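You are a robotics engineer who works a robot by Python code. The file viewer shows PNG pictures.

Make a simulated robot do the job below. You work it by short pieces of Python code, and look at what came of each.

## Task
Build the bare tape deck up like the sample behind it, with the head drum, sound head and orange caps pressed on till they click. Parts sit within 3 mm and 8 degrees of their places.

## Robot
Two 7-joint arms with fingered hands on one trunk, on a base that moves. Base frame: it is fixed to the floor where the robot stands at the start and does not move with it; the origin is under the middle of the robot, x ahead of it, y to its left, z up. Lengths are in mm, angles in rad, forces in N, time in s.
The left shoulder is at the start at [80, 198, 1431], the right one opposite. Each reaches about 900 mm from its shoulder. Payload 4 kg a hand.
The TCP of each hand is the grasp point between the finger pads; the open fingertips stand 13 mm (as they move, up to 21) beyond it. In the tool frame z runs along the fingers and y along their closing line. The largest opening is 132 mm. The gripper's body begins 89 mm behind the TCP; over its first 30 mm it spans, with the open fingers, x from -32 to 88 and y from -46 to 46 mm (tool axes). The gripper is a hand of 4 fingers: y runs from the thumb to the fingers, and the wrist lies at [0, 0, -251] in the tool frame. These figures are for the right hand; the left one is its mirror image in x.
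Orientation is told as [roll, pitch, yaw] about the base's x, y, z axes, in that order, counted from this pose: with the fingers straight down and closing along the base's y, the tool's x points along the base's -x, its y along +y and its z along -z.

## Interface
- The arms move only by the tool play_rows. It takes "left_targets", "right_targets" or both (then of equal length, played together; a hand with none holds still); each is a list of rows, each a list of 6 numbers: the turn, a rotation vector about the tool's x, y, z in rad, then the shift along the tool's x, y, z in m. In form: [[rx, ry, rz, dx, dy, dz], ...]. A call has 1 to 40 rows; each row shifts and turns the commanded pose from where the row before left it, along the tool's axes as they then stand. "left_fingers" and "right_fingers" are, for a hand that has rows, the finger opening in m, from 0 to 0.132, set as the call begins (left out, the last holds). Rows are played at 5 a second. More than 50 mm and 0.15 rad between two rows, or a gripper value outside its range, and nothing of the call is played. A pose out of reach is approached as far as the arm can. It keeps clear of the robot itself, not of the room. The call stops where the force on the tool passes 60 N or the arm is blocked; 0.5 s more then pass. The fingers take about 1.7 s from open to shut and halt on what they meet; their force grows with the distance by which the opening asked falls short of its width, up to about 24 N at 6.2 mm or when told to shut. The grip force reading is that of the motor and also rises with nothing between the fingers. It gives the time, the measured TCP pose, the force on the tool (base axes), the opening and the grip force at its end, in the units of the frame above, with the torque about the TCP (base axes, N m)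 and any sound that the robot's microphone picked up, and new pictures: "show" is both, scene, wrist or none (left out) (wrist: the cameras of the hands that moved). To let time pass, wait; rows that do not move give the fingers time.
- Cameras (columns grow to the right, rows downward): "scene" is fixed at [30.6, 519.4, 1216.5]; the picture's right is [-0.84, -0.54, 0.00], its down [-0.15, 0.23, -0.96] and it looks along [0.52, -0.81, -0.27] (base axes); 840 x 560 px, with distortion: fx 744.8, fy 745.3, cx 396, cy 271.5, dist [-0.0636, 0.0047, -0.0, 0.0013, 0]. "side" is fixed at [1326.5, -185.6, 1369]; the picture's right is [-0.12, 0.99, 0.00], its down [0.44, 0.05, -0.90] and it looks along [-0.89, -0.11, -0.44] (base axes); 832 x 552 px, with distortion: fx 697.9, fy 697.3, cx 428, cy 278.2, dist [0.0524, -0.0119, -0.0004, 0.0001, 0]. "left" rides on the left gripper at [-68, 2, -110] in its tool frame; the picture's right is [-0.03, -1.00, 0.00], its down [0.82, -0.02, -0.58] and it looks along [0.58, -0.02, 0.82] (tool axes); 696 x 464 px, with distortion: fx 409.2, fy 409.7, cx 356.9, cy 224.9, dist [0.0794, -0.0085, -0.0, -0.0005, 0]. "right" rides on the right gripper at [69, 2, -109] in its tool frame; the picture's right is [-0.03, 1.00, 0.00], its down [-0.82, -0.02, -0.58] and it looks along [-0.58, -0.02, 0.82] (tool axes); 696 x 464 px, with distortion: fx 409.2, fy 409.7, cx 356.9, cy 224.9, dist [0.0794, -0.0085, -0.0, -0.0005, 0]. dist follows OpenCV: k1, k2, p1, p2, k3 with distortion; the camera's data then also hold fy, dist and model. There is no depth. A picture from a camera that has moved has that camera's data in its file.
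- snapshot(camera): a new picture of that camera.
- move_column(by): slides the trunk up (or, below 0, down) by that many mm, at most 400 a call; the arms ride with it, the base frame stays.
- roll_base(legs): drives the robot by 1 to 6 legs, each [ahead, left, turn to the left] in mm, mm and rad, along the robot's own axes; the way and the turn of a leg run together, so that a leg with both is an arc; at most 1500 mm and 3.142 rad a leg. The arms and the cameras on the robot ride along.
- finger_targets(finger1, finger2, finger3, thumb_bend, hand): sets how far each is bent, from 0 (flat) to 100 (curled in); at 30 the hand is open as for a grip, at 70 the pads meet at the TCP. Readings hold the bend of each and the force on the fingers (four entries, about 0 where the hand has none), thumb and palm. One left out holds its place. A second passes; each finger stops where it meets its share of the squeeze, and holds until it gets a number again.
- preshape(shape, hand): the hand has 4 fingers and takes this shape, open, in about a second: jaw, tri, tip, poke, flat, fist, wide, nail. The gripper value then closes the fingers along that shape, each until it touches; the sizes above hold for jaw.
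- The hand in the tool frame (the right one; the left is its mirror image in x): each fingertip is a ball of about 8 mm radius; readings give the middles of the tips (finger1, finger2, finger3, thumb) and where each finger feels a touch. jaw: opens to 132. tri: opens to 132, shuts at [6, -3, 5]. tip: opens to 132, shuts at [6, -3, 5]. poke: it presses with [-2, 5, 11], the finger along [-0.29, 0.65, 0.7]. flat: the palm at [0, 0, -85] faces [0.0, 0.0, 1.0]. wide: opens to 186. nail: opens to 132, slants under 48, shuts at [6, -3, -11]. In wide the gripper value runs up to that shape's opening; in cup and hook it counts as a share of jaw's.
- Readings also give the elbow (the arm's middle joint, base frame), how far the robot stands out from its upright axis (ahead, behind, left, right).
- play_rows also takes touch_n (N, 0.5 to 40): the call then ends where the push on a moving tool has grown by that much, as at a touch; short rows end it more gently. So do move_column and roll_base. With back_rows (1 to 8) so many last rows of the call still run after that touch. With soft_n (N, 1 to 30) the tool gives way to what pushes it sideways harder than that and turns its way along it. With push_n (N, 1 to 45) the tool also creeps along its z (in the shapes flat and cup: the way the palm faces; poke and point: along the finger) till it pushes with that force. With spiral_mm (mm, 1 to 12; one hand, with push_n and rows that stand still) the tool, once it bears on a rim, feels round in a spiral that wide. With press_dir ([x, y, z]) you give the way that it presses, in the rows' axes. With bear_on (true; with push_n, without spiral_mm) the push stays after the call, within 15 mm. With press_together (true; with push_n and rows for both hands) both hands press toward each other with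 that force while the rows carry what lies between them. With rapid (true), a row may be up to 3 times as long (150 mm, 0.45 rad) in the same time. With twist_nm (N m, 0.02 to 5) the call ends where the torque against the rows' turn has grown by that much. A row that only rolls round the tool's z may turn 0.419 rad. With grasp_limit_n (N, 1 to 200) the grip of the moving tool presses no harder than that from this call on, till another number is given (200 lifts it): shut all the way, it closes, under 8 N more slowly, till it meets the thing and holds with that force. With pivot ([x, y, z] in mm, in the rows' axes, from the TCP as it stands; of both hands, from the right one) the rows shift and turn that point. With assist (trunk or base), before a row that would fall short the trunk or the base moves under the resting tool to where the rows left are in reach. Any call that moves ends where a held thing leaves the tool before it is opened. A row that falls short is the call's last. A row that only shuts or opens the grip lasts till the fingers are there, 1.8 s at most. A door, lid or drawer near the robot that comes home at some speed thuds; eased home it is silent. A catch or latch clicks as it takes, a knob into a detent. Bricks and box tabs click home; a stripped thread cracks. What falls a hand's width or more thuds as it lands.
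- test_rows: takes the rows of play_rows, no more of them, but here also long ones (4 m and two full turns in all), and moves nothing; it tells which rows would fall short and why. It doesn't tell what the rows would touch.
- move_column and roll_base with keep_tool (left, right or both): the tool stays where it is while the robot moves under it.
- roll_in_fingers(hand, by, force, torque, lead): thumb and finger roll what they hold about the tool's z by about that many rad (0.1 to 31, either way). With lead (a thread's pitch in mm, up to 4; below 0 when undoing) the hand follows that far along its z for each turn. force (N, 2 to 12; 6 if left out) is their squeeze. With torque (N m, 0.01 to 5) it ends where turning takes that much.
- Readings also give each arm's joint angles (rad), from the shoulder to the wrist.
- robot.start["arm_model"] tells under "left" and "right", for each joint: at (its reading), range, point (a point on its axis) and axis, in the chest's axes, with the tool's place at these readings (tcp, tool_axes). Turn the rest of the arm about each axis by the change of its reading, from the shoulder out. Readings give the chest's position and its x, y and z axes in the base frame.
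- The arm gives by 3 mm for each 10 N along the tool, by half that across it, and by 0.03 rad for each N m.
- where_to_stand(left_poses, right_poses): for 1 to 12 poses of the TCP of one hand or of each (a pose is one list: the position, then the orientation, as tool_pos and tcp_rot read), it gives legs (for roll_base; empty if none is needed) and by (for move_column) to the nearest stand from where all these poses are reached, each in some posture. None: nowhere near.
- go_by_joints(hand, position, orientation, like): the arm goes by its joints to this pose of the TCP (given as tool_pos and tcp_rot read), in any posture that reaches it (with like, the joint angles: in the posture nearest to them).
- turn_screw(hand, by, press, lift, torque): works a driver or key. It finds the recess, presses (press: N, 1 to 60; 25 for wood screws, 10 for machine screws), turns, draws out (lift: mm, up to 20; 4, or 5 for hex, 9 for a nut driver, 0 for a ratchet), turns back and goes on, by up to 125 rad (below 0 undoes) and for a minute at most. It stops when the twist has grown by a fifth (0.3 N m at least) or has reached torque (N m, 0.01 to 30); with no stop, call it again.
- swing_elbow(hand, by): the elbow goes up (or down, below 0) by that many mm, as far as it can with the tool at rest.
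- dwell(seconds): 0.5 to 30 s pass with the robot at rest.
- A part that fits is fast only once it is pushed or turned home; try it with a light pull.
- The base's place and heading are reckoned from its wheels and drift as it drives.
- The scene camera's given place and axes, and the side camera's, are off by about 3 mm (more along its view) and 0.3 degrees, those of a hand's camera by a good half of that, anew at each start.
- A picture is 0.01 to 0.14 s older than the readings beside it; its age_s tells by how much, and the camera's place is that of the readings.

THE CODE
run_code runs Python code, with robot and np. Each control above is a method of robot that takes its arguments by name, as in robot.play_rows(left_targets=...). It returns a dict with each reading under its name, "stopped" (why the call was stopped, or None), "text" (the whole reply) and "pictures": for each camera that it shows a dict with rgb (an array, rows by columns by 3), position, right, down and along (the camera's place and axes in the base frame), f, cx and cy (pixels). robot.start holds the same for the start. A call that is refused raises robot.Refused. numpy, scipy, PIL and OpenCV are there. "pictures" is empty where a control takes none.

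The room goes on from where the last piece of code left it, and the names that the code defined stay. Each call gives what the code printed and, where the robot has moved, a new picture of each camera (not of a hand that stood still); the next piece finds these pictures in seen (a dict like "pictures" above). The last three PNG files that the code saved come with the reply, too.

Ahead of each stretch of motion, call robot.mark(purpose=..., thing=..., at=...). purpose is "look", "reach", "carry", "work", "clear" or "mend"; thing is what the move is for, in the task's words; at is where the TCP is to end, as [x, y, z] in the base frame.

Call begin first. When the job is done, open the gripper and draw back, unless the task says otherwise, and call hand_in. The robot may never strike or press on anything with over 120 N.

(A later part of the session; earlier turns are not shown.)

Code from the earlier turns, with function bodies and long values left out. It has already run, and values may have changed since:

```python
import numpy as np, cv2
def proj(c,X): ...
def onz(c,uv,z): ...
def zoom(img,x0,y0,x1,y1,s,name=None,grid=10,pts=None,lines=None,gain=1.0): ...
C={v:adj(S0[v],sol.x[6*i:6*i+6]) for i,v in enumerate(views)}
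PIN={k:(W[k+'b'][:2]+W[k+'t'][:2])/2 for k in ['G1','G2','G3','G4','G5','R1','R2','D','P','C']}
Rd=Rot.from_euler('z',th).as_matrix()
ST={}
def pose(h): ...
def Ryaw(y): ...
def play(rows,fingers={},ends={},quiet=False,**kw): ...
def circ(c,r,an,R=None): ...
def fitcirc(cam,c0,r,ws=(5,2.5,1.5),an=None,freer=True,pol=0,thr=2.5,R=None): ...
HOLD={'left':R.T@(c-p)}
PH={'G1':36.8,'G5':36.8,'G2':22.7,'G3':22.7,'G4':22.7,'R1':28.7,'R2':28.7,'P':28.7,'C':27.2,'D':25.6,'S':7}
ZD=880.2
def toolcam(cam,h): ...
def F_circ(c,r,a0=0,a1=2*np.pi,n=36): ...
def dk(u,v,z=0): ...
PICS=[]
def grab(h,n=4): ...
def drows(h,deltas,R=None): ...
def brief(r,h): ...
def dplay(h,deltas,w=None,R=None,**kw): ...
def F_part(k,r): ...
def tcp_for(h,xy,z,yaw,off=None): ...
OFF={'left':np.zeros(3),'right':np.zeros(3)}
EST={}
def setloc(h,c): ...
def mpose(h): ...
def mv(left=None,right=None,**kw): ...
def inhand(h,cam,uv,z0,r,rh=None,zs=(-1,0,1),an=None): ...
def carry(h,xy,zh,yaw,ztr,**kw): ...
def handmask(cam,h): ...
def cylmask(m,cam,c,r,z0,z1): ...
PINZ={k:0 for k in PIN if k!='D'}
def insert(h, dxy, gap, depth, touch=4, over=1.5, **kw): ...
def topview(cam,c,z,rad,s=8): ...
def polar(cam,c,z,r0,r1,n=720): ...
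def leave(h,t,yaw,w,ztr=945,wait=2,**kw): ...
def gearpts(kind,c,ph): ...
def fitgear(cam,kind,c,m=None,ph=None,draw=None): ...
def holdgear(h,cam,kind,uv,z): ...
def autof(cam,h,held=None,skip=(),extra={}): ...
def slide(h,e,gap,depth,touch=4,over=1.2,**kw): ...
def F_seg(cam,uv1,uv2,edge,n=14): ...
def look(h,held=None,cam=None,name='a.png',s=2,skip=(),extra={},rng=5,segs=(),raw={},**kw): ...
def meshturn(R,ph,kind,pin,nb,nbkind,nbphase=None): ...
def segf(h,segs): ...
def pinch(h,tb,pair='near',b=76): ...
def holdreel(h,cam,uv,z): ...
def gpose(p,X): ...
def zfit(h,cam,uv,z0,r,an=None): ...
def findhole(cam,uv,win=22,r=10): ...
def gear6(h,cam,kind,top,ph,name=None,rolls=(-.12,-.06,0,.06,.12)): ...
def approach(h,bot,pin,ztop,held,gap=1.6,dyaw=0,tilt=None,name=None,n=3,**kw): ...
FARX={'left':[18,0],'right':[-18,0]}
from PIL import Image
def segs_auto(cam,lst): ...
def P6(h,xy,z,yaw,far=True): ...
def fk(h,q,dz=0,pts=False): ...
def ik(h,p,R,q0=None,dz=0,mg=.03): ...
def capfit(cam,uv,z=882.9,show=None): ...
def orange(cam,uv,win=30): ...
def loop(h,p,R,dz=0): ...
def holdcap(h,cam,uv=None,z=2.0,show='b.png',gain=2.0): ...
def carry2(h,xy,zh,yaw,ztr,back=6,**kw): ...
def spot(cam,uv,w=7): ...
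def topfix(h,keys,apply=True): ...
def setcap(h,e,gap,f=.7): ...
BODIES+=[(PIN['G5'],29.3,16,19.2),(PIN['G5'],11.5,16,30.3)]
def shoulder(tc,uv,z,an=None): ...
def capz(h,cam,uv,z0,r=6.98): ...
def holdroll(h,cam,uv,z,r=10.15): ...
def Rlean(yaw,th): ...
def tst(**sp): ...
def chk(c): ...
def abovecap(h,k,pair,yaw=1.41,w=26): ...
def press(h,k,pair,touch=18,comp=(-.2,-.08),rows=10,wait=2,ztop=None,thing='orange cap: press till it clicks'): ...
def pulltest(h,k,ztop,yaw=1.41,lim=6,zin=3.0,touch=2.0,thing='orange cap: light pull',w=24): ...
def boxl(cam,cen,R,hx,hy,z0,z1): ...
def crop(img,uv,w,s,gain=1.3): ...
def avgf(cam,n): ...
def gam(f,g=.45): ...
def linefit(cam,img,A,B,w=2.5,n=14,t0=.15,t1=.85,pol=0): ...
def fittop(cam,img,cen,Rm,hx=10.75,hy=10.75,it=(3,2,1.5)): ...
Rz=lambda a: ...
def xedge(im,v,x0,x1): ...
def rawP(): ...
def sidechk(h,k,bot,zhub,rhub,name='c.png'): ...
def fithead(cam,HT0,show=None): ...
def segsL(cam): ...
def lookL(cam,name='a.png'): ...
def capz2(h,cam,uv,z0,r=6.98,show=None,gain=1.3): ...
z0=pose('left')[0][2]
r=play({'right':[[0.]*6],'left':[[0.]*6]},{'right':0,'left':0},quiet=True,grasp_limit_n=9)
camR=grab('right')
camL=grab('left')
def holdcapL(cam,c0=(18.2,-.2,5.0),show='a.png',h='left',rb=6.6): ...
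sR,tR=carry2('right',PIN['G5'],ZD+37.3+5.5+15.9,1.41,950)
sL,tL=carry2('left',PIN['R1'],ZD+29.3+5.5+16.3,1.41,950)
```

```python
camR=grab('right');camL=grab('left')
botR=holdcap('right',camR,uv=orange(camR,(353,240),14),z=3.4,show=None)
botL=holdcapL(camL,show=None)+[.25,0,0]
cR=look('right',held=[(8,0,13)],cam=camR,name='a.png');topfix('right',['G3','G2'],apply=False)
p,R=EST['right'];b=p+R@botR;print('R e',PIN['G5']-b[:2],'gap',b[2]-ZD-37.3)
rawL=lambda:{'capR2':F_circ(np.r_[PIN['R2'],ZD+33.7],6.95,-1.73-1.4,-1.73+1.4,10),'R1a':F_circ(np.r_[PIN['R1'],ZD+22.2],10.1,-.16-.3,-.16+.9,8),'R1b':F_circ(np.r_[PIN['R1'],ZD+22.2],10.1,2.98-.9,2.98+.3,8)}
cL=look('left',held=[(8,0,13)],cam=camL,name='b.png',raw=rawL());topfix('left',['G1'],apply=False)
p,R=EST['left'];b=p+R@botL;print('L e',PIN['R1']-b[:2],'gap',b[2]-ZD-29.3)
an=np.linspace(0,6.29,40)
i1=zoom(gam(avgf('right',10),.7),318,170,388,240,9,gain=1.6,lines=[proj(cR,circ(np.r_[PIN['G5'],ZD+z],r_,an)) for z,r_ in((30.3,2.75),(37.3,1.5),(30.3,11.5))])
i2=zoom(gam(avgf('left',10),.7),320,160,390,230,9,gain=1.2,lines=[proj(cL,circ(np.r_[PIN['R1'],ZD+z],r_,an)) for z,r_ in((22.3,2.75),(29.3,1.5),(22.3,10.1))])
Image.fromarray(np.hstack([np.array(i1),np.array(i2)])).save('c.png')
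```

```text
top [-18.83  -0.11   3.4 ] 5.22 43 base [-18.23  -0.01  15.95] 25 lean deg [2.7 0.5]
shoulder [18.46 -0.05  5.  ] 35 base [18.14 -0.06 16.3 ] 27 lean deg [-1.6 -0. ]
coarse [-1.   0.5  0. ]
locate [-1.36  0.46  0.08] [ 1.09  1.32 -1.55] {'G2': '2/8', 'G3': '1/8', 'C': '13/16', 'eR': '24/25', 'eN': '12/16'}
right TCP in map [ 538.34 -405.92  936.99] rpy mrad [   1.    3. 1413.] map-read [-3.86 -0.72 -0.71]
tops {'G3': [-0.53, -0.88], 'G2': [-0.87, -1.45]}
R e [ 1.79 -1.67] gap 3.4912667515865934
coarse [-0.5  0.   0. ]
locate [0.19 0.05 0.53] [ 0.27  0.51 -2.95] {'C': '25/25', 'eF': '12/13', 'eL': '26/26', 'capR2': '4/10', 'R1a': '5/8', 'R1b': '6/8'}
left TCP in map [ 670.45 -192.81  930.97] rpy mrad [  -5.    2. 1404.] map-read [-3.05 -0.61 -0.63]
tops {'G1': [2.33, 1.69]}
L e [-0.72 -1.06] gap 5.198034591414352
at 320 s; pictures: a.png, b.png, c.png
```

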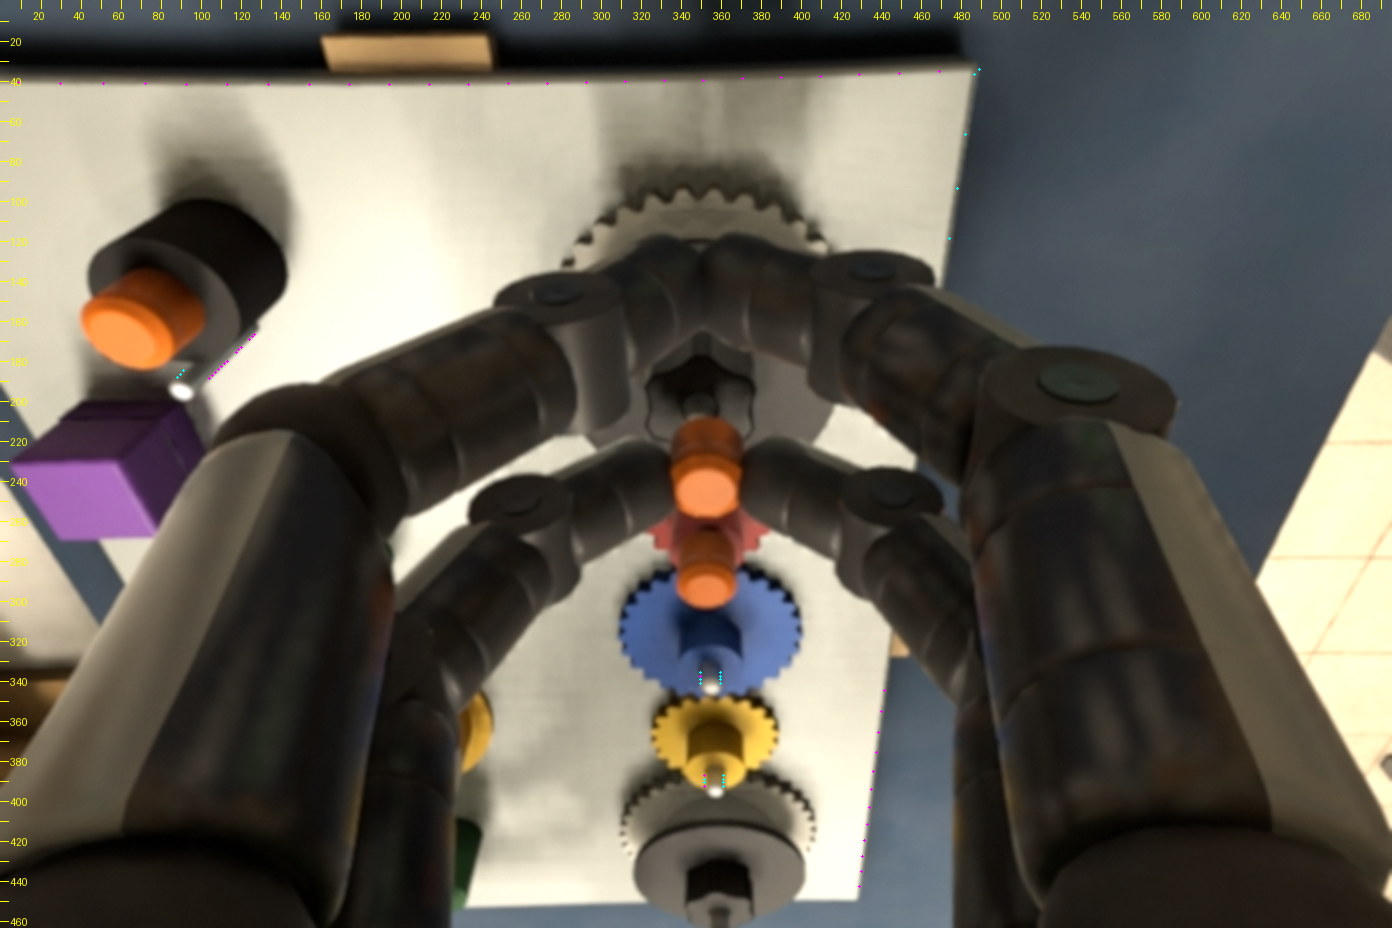

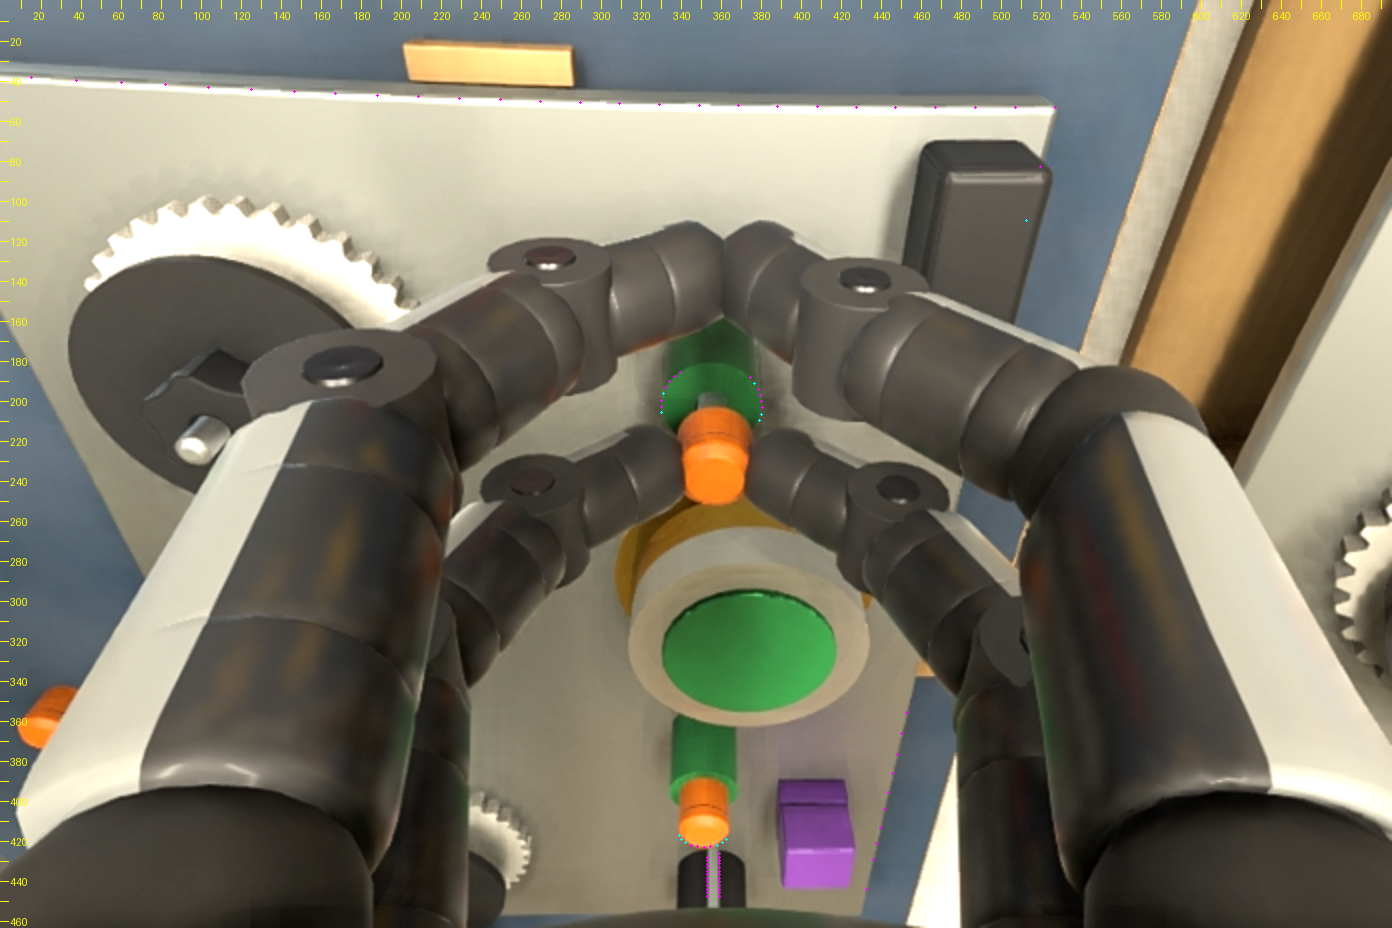

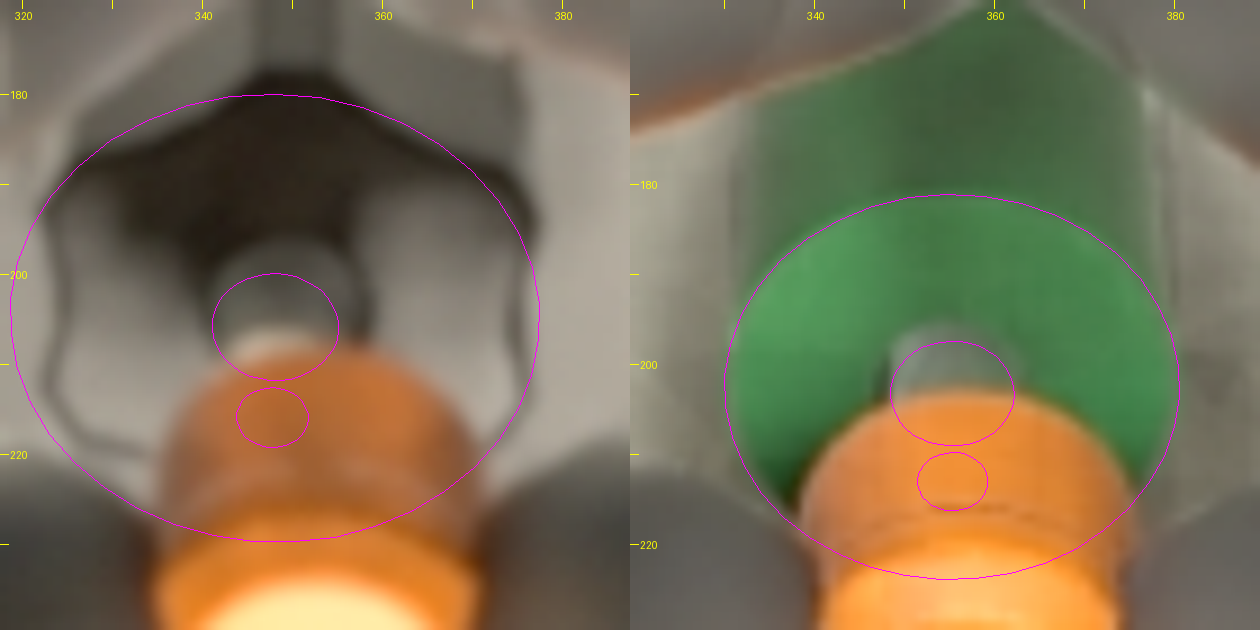

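```python
sidechk('right','G5',botR,30.3,11.5,'a.png');sidechk('left','R1',botL,22.3,10.1,'b.png')
```

```text
at 320 s; pictures: a.png, b.png
```

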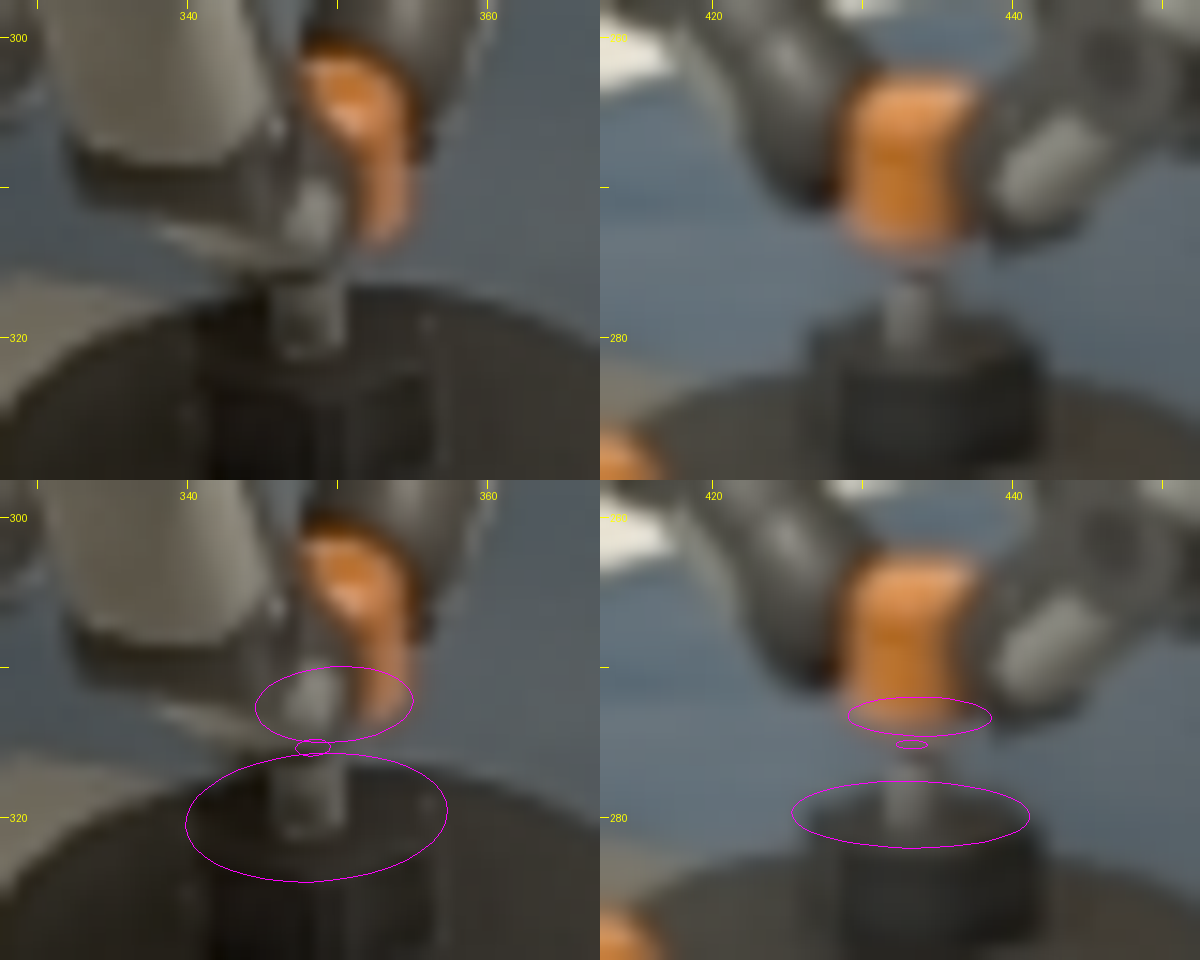

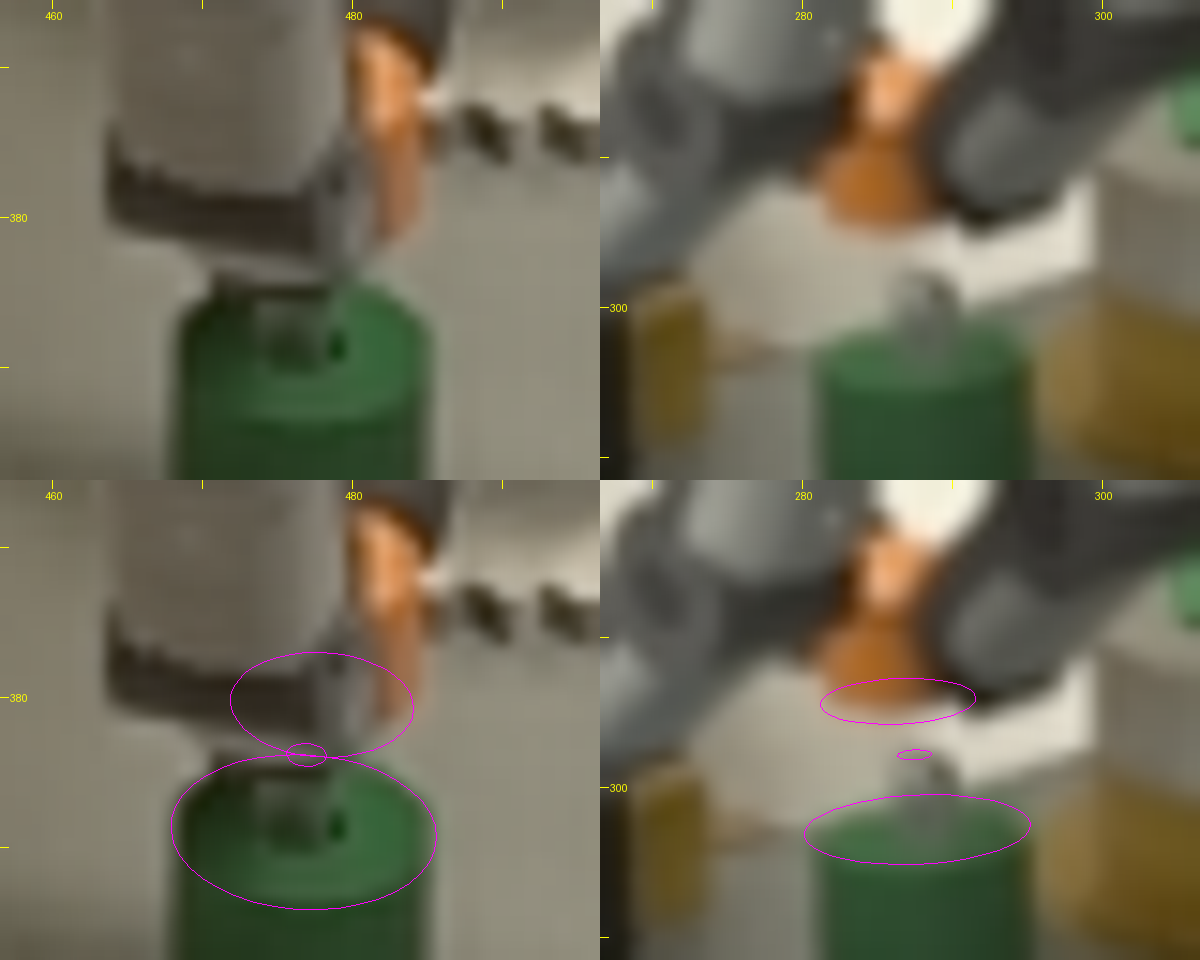

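```python
def two(dl=None,dr=None,fg={},**kw):
    rows={}
    if dl is not None:rows['left']=drows('left',dl,mpose('left')[1])
    if dr is not None:rows['right']=drows('right',dr,mpose('right')[1])
    z0={h:pose(h)[0].copy() for h in rows};r=play(rows,fg,quiet=True,**kw)
    for h in rows:print(h,end=' ');brief(r,h);EST.pop(h,None);print('   moved',(pose(h)[0]-z0[h]).round(1))
    return r
def meas(h,k,zhub,rhub,raw={},tops=()):
    cam=grab(h)
    bot=holdcap(h,cam,uv=orange(cam,(353,240),14),z=3.4,show=None) if h=='right' else holdcapL(cam,show=None)+[.25,0,0]
    c=look(h,held=[(8,0,13)],cam=cam,name=None,raw=raw,rng=3)
    if tops:topfix(h,tops,apply=False)
    p,R=EST[h];b=p+R@bot;print(h,'e',(PIN[k]-b[:2]).round(2),'gap',round(b[2]-ZD-PH[k],1));an=np.linspace(0,6.29,40)
    im=zoom(gam(avgf(h,10),.7),320,168,390,238,9,gain=1.6 if h=='right' else 1.2,lines=[proj(c,circ(np.r_[PIN[k],ZD+z],r_,an)) for z,r_ in((zhub,2.75),(PH[k],1.5),(zhub,rhub))])
    return bot,np.array(im)
robot.mark(purpose='carry',thing='orange caps in line with their pins',at=(pose('right')[0]+[1,-2,-2]).tolist())
two([[-.32,-.48,-1.15]]*3,[[.38,-.68,-.6]]*3)
botR,i1=meas('right','G5',30.3,11.5,tops=['G3','G2']);botL,i2=meas('left','R1',22.3,10.1,raw=rawL())
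Image.fromarray(np.hstack([i1,i2])).save('c.png');sidechk('right','G5',botR,30.3,11.5,'a.png');sidechk('left','R1',botL,22.3,10.1,'b.png')
```

```text
left t 320.5 stopped: None tool_pos=[672.1, -193.2, 930.2] contact_force=[0.7, -0.1, 0.3] ft_torque=[0.02, 0.01, 0.05] width=2.2 grasp_force=8.6 finger forces=[0.1, 9.7, 9.7, 0.0, 0.1, 0.1]
  >> left_touch [None, [17.1, 7.0, 5.5], [18.7, -7.7, 5.2], None]
   moved [-1.4 -1.  -1.4]
right t 320.5 stopped: None tool_pos=[543.0, -406.9, 937.2] contact_force=[0.1, 0.4, 0.4] ft_torque=[-0.01, 0.02, 0.03] width=2.8 grasp_force=8.8 finger forces=[0.0, 8.0, 8.0, 0.0, 0.0, 0.0]
  >> right_touch [None, [-18.0, 6.8, 5.2], [-18.5, -6.9, 5.0], None]
   moved [ 0.8 -1.7 -0.5]
top [-18.82  -0.12   3.4 ] 5.21 43 base [-18.    -0.03  15.95] 30 lean deg [3.8 0.4]
coarse [ 0. -2.  0.]
locate [-0.94 -1.35 -0.38] [-1.95 -0.37 -2.3 ] {'G2': '1/8', 'G3': '2/8', 'C': '7/9', 'eR': '24/25', 'eN': '14/14'}
right TCP in map [ 539.5  -408.56  936.16] rpy mrad [   1.    4. 1412.] map-read [-3.5  -1.66 -1.04]
tops {'G3': [-0.79, -0.48], 'G2': [-0.98, -0.95]}
right e [0.62 1.23] gap 2.6
shoulder [18.48 -0.06  5.  ] 30 base [18.16 -0.08 16.3 ] 28 lean deg [-1.7 -0.1]
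coarse [1.  0.5 0. ]
locate [1.77 0.41 0.07] [-0.07  0.31 -3.8 ] {'C': '20/20', 'eF': '11/13', 'eL': '26/26', 'capR2': '4/10', 'R1a': '6/8', 'R1b': '7/8'}
left TCP in map [ 669.7  -194.09  928.16] rpy mrad [  -4.    2. 1405.] map-read [-2.4  -0.89 -2.04]
left e [0.01 0.25] gap 2.4
at 321 s; pictures: scene, side, c.png, a.png, b.png
```

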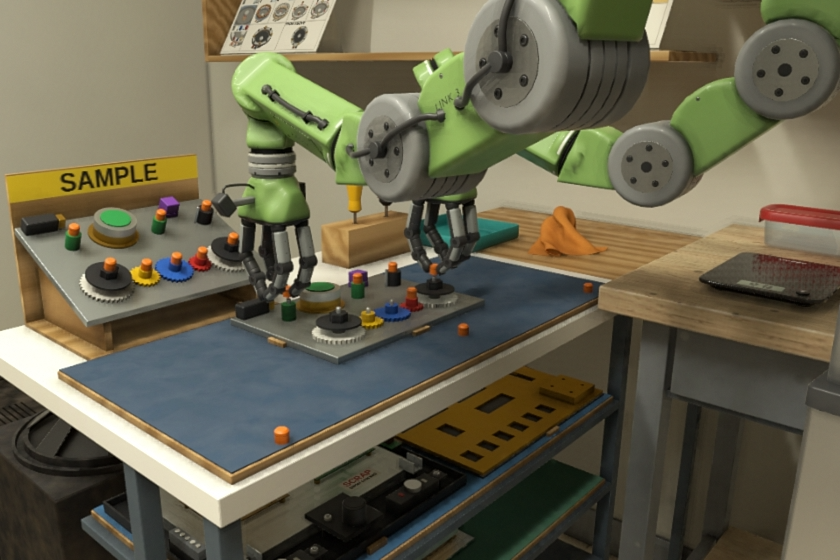

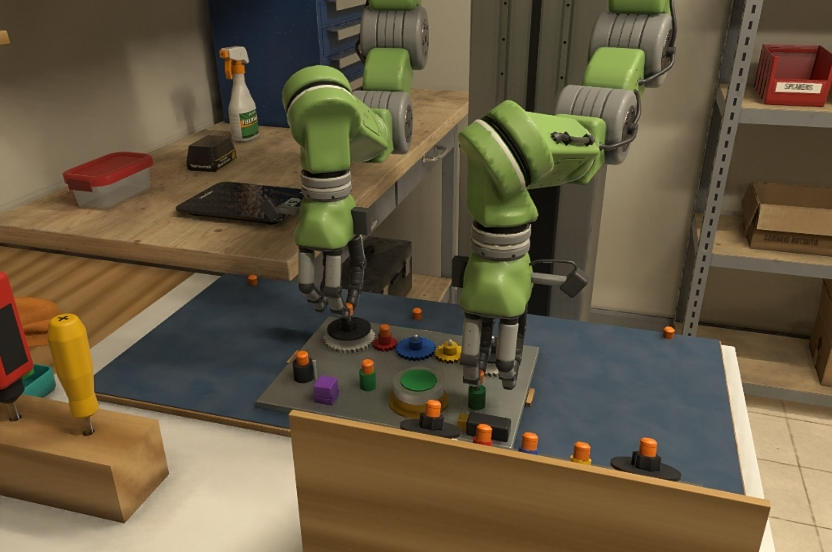

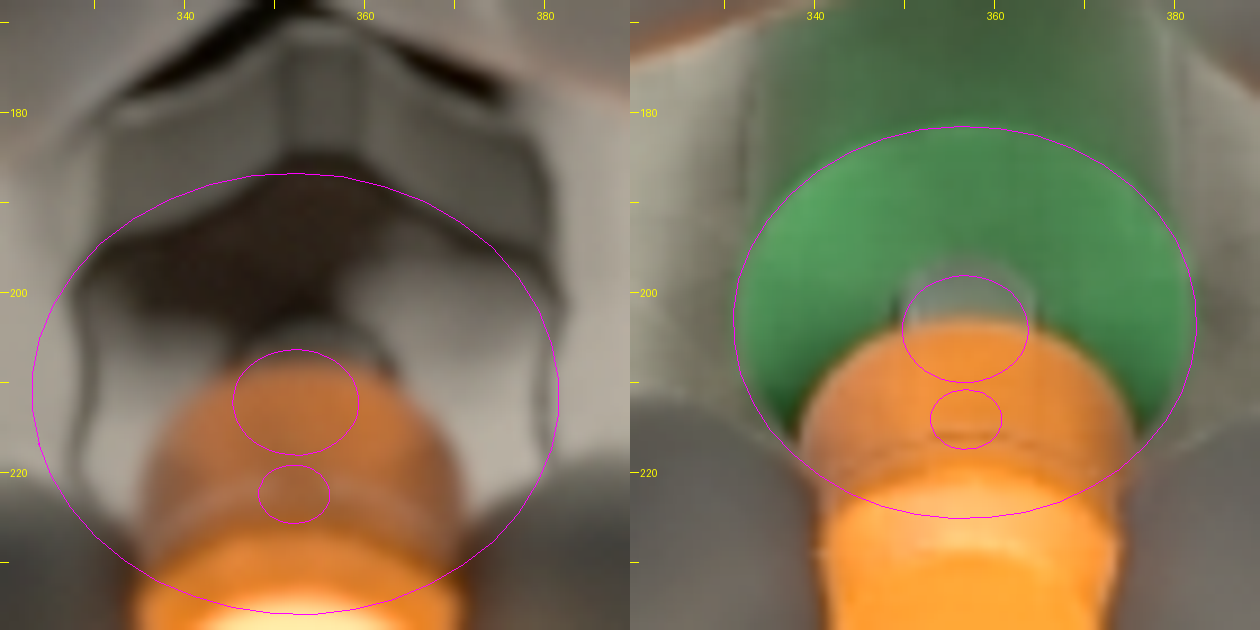

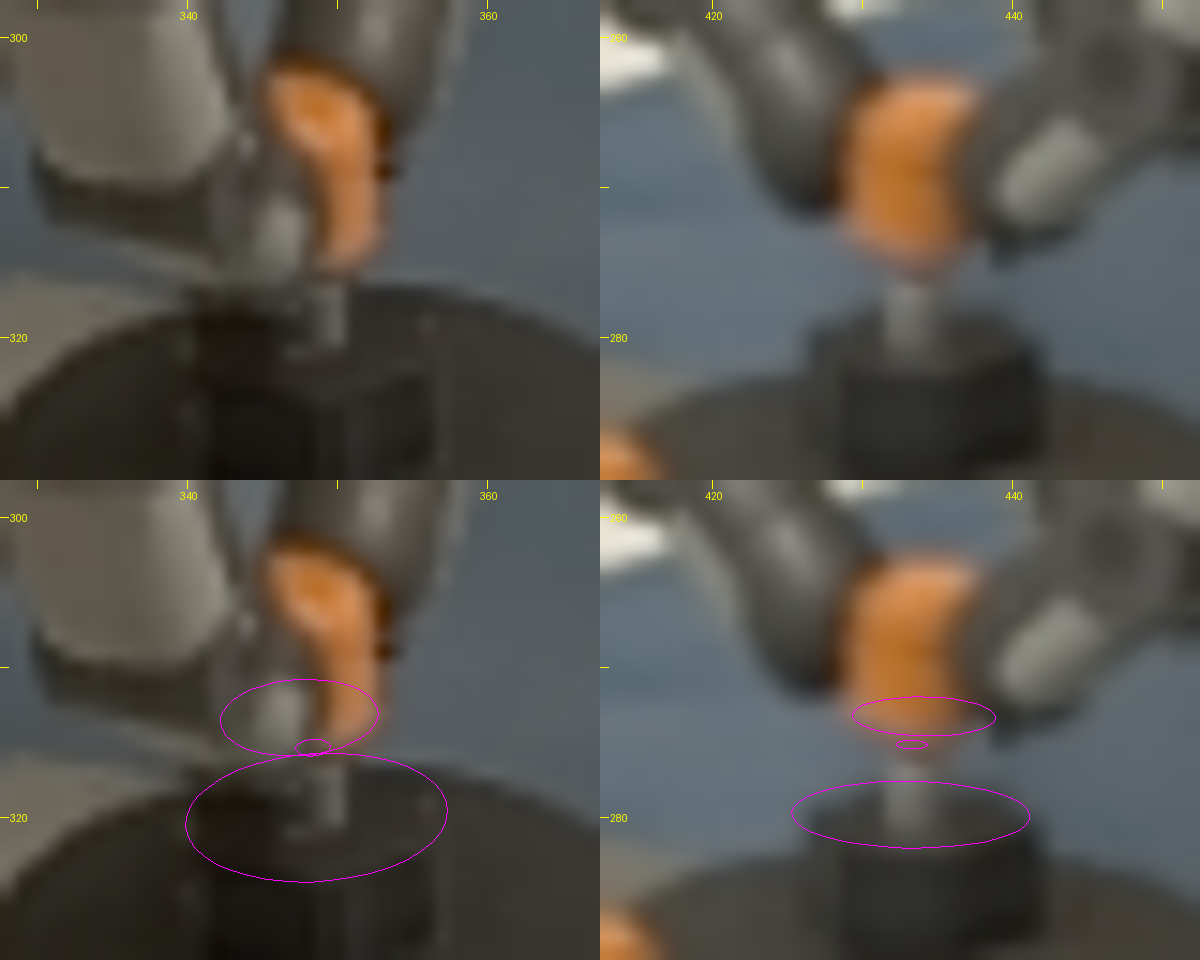

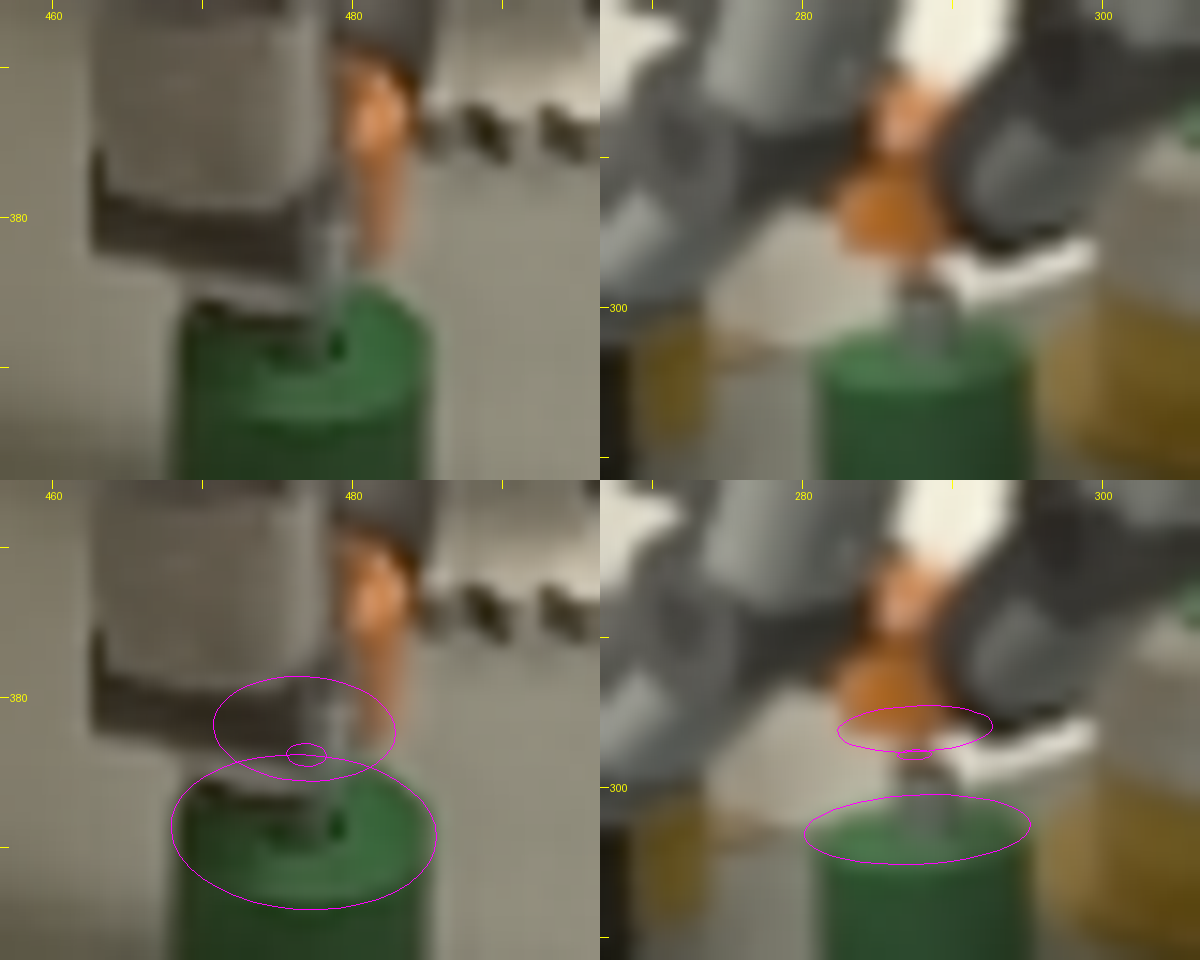

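```python
robot.mark(purpose='carry',thing='orange caps onto their pins',at=(pose('right')[0]+[0,0,-8]).tolist())
r=two([[-.3,-.35,-.6]]+[[0,0,-1.5]]*6,[[-.12,.5,-.6]]+[[0,0,-1.5]]*6,touch_n=3)
botR,i1=meas('right','G5',30.3,11.5,tops=['G3','G2']);botL,i2=meas('left','R1',22.3,10.1,raw=rawL())
Image.fromarray(np.hstack([i1,i2])).save('c.png')
```

```text
left t 322.3 stopped: None tool_pos=[671.3, -194.2, 920.5] contact_force=[0.6, 0.2, 0.5] ft_torque=[-0.01, 0.0, 0.03] width=2.2 grasp_force=8.8 finger forces=[0.0, 8.9, 9.9, 0.0, 0.1, 0.1]
  >> left_touch [None, [18.0, 6.6, 4.6], [17.7, -6.8, 5.7], None]
   moved [-0.8 -1.  -9.7]
right t 322.3 stopped: None tool_pos=[545.0, -407.3, 926.9] contact_force=[-1.3, 0.9, 1.8] ft_torque=[0.01, 0.01, -0.01] width=2.8 grasp_force=8.4 finger forces=[0.1, 9.3, 7.8, 0.0, 0.1, 0.1]
  >> right_touch [None, [-18.7, 7.6, 5.5], [-18.1, -6.2, 5.2], None]
   moved [  2.   -0.4 -10.3]
top [-19.01   0.24   3.4 ] 5.12 39 base [-18.17   0.27  15.95] 30 lean deg [3.8 0.1]
coarse [-0.5  0.   0. ]
locate [-0.85 -0.38  1.78] [ 0.58  0.94 -2.76] {'G2': '6/8', 'G3': '4/8', 'eR': '23/24', 'eN': '10/13'}
right TCP in map [ 540.92 -408.29  928.27] rpy mrad [   2.    2. 1414.] map-read [-4.08 -0.99  1.37]
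tops {'G3': [0.25, 0.8], 'G2': [-0.09, 0.8]}
right e [-0.5   0.71] gap -5.2
shoulder [18.45 -0.29  5.  ] 30 base [18.08 -0.16 16.3 ] 27 lean deg [-1.9  0.7]
coarse [ 1.5 -1.   0. ]
locate [ 1.13 -0.61  0.42] [-0.26 -1.47 -1.93] {'eF': '10/12', 'eL': '22/25', 'capR2': '1/10', 'R1a': '4/8', 'R1b': '4/8'}
left TCP in map [ 669.3  -195.21  917.3 ] rpy mrad [  -7.    3. 1406.] map-read [-2.   -1.01 -3.2 ]
left e [0.25 1.34] gap -8.4
at 322 s; pictures: scene, right, left, side, c.png
```

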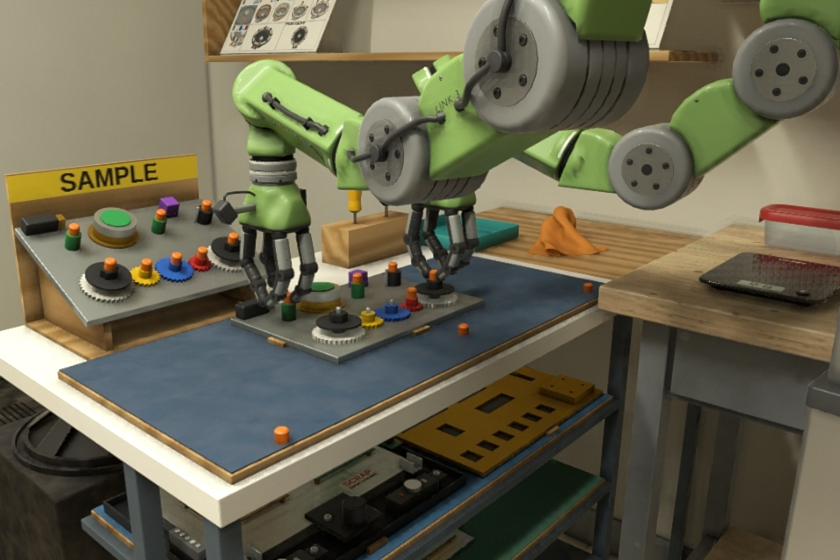

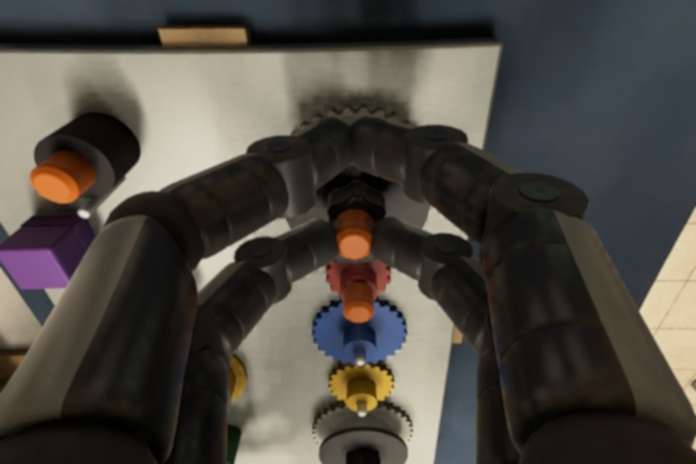

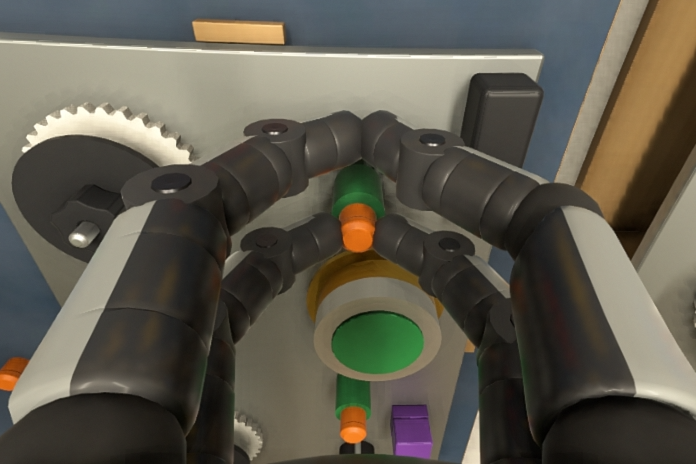

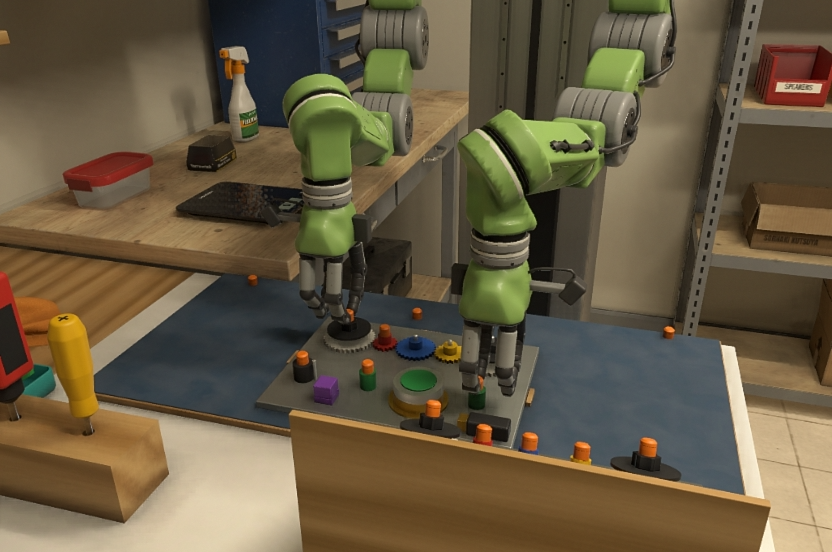

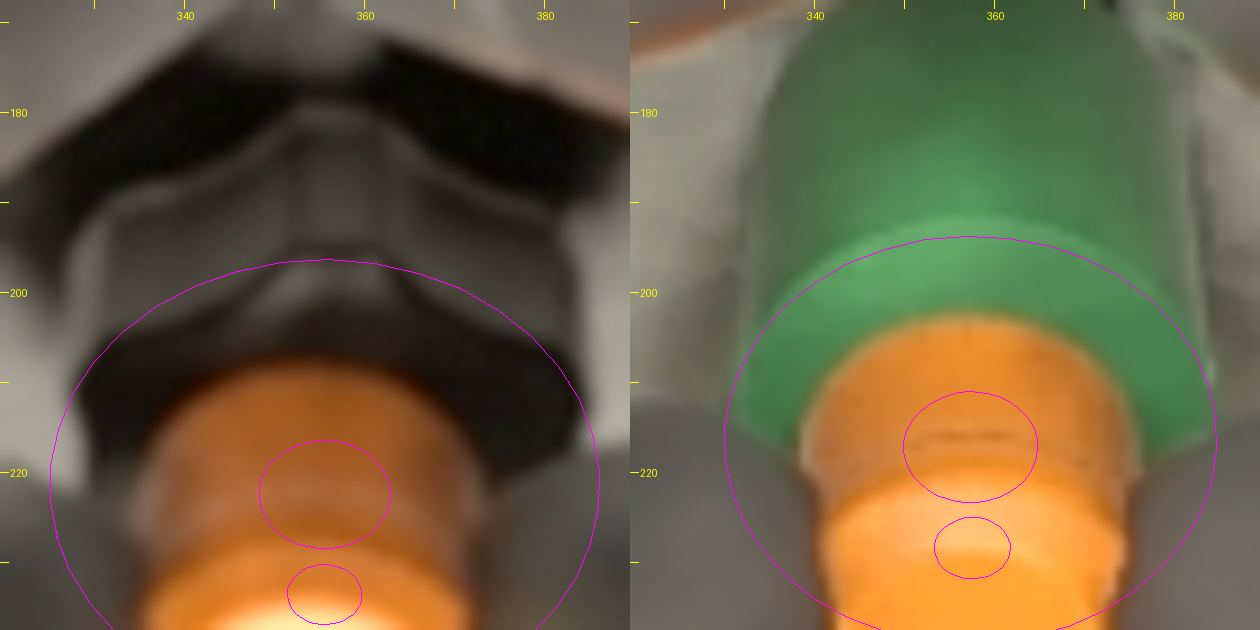

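```python
OFF['left']=np.array([-2.3,-.6,-1.2]);OFF['right']=np.array([-3.8,-.8,.3]);EST.clear()
tR=tcp_for('right',PIN['G5'],ZD+37.3+7+18,1.41,FARX['right']);tL=tcp_for('left',PIN['R1'],ZD+29.3+7+18,1.41,FARX['left'])
robot.mark(purpose='reach',thing='orange caps: fingertips over their tops',at=(tR-OFF['right']).tolist())
mv(right=dict(wps=[tR],yaw=1.41,w=26,wait=2,n=3),left=dict(wps=[tL],yaw=1.41,w=26,wait=2,n=3))
HOLD['right']=np.array([-18,0,18.]);HOLD['left']=np.array([18,0,18.])
for k in('G5','R1'):PINZ.pop(k,None);BODIES.append((PIN[k],7,PH[k]-7,PH[k]+7))
def above(h,k,raw={},tops=()):
    cam=grab(h);c=look(h,held=[(8,0,13)],cam=cam,name=None,raw=raw,rng=3)
    if tops:topfix(h,tops,apply=False)
    p,R=EST[h];uv=proj(c,np.r_[PIN[k],ZD+PH[k]+6.5])[0]
    m,b=capz2(h,cam,uv,p[2]-(ZD+PH[k]+6.5));print(h,'cap top vs pin',((p+R@m)-np.r_[PIN[k],ZD]).round(1),((p+R@b)-np.r_[PIN[k],ZD]).round(1),'tool',m.round(1));return m
mR=above('right','G5',tops=['G3','G2']);mL=above('left','R1',raw=rawL())
p,R=EST['right'];sidechk('right','G5',R.T@(np.r_[PIN['G5'],ZD+32.3]-p),30.3,11.5,'a.png')
p,R=EST['left'];sidechk('left','R1',R.T@(np.r_[PIN['R1'],ZD+24.3]-p),22.3,10.1,'b.png')
```

```text
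left t 324.3 stopped: None tool_pos=[671.9, -195.0, 935.9] contact_force=[0.1, 0.5, -0.1] ft_torque=[-0.01, -0.02, 0.0] width=26.1 grasp_force=0.0 finger forces=[0.0, 0.1, 0.0, 0.0, 0.0, 0.1]
   tips [[-18.1, 21.4, 5.1], [18.4, 20.7, 5.6], [17.6, -21.5, 4.9], [-18.6, -20.5, 4.9]] read+off-aim [-0.1  -1.32  0.2 ] j [-0.1   0.25  0.68  0.9   2.29  2.31 -0.64]
right t 324.3 stopped: None tool_pos=[543.1, -406.2, 942.4] contact_force=[0.0, -0.8, 0.1] ft_torque=[-0.02, 0.02, 0.02] width=26.5 grasp_force=0.1 finger forces=[0.0, 0.0, 0.0, 0.1, 0.0, 0.0]
   tips [[18.1, 20.9, 5.4], [-17.8, 21.2, 5.5], [-18.1, -20.5, 4.6], [18.1, -21.1, 5.2]] read+off-aim [-0.78  0.39  0.2 ] j [-0.25  0.11  0.57  1.3   2.05  2.62 -0.95]
coarse [ 0.  -1.5  0. ]
locate [-0.24 -1.15  0.09] [-1.27  2.   -2.09] {'G2': '7/8', 'G3': '4/8', 'eR': '24/25', 'eL': '14/14', 'eN': '14/17'}
right TCP in map [ 539.38 -407.5   942.32] rpy mrad [   4.    4. 1406.] map-read [-3.72 -1.3  -0.08]
tops {'G3': [0.08, 0.16], 'G2': [-0.19, -0.17]}
shoulder [-18.6   -1.42  19.62   7.07  50.  ] by radius [-17.46  -1.35  17.97   6.98  50.  ]
right cap top vs pin [ 0.8  0.2 43.7] [ 0.5 -0.9 45.4] tool [-18.6  -1.4  18.3]
coarse [0.  1.5 0. ]
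locate [0.97 1.17 0.52] [ 0.64  0.18 -4.23] {'C': '31/32', 'eF': '11/14', 'eL': '26/26', 'capR2': '6/10', 'R1a': '8/8', 'R1b': '8/8'}
left TCP in map [ 669.85 -193.81  934.4 ] rpy mrad [   1.   -4. 1405.] map-read [-2.05  1.19 -1.5 ]
shoulder [18.96  0.11 19.7   7.01 47.  ] by radius [18.64  0.12 19.22  6.98 47.  ]
left cap top vs pin [-0.2 -0.4 35.7] [-0.2 -0.  36.2] tool [19.   0.1 18.4]
at 324 s; pictures: scene, right, left, side, a.png, b.png
```

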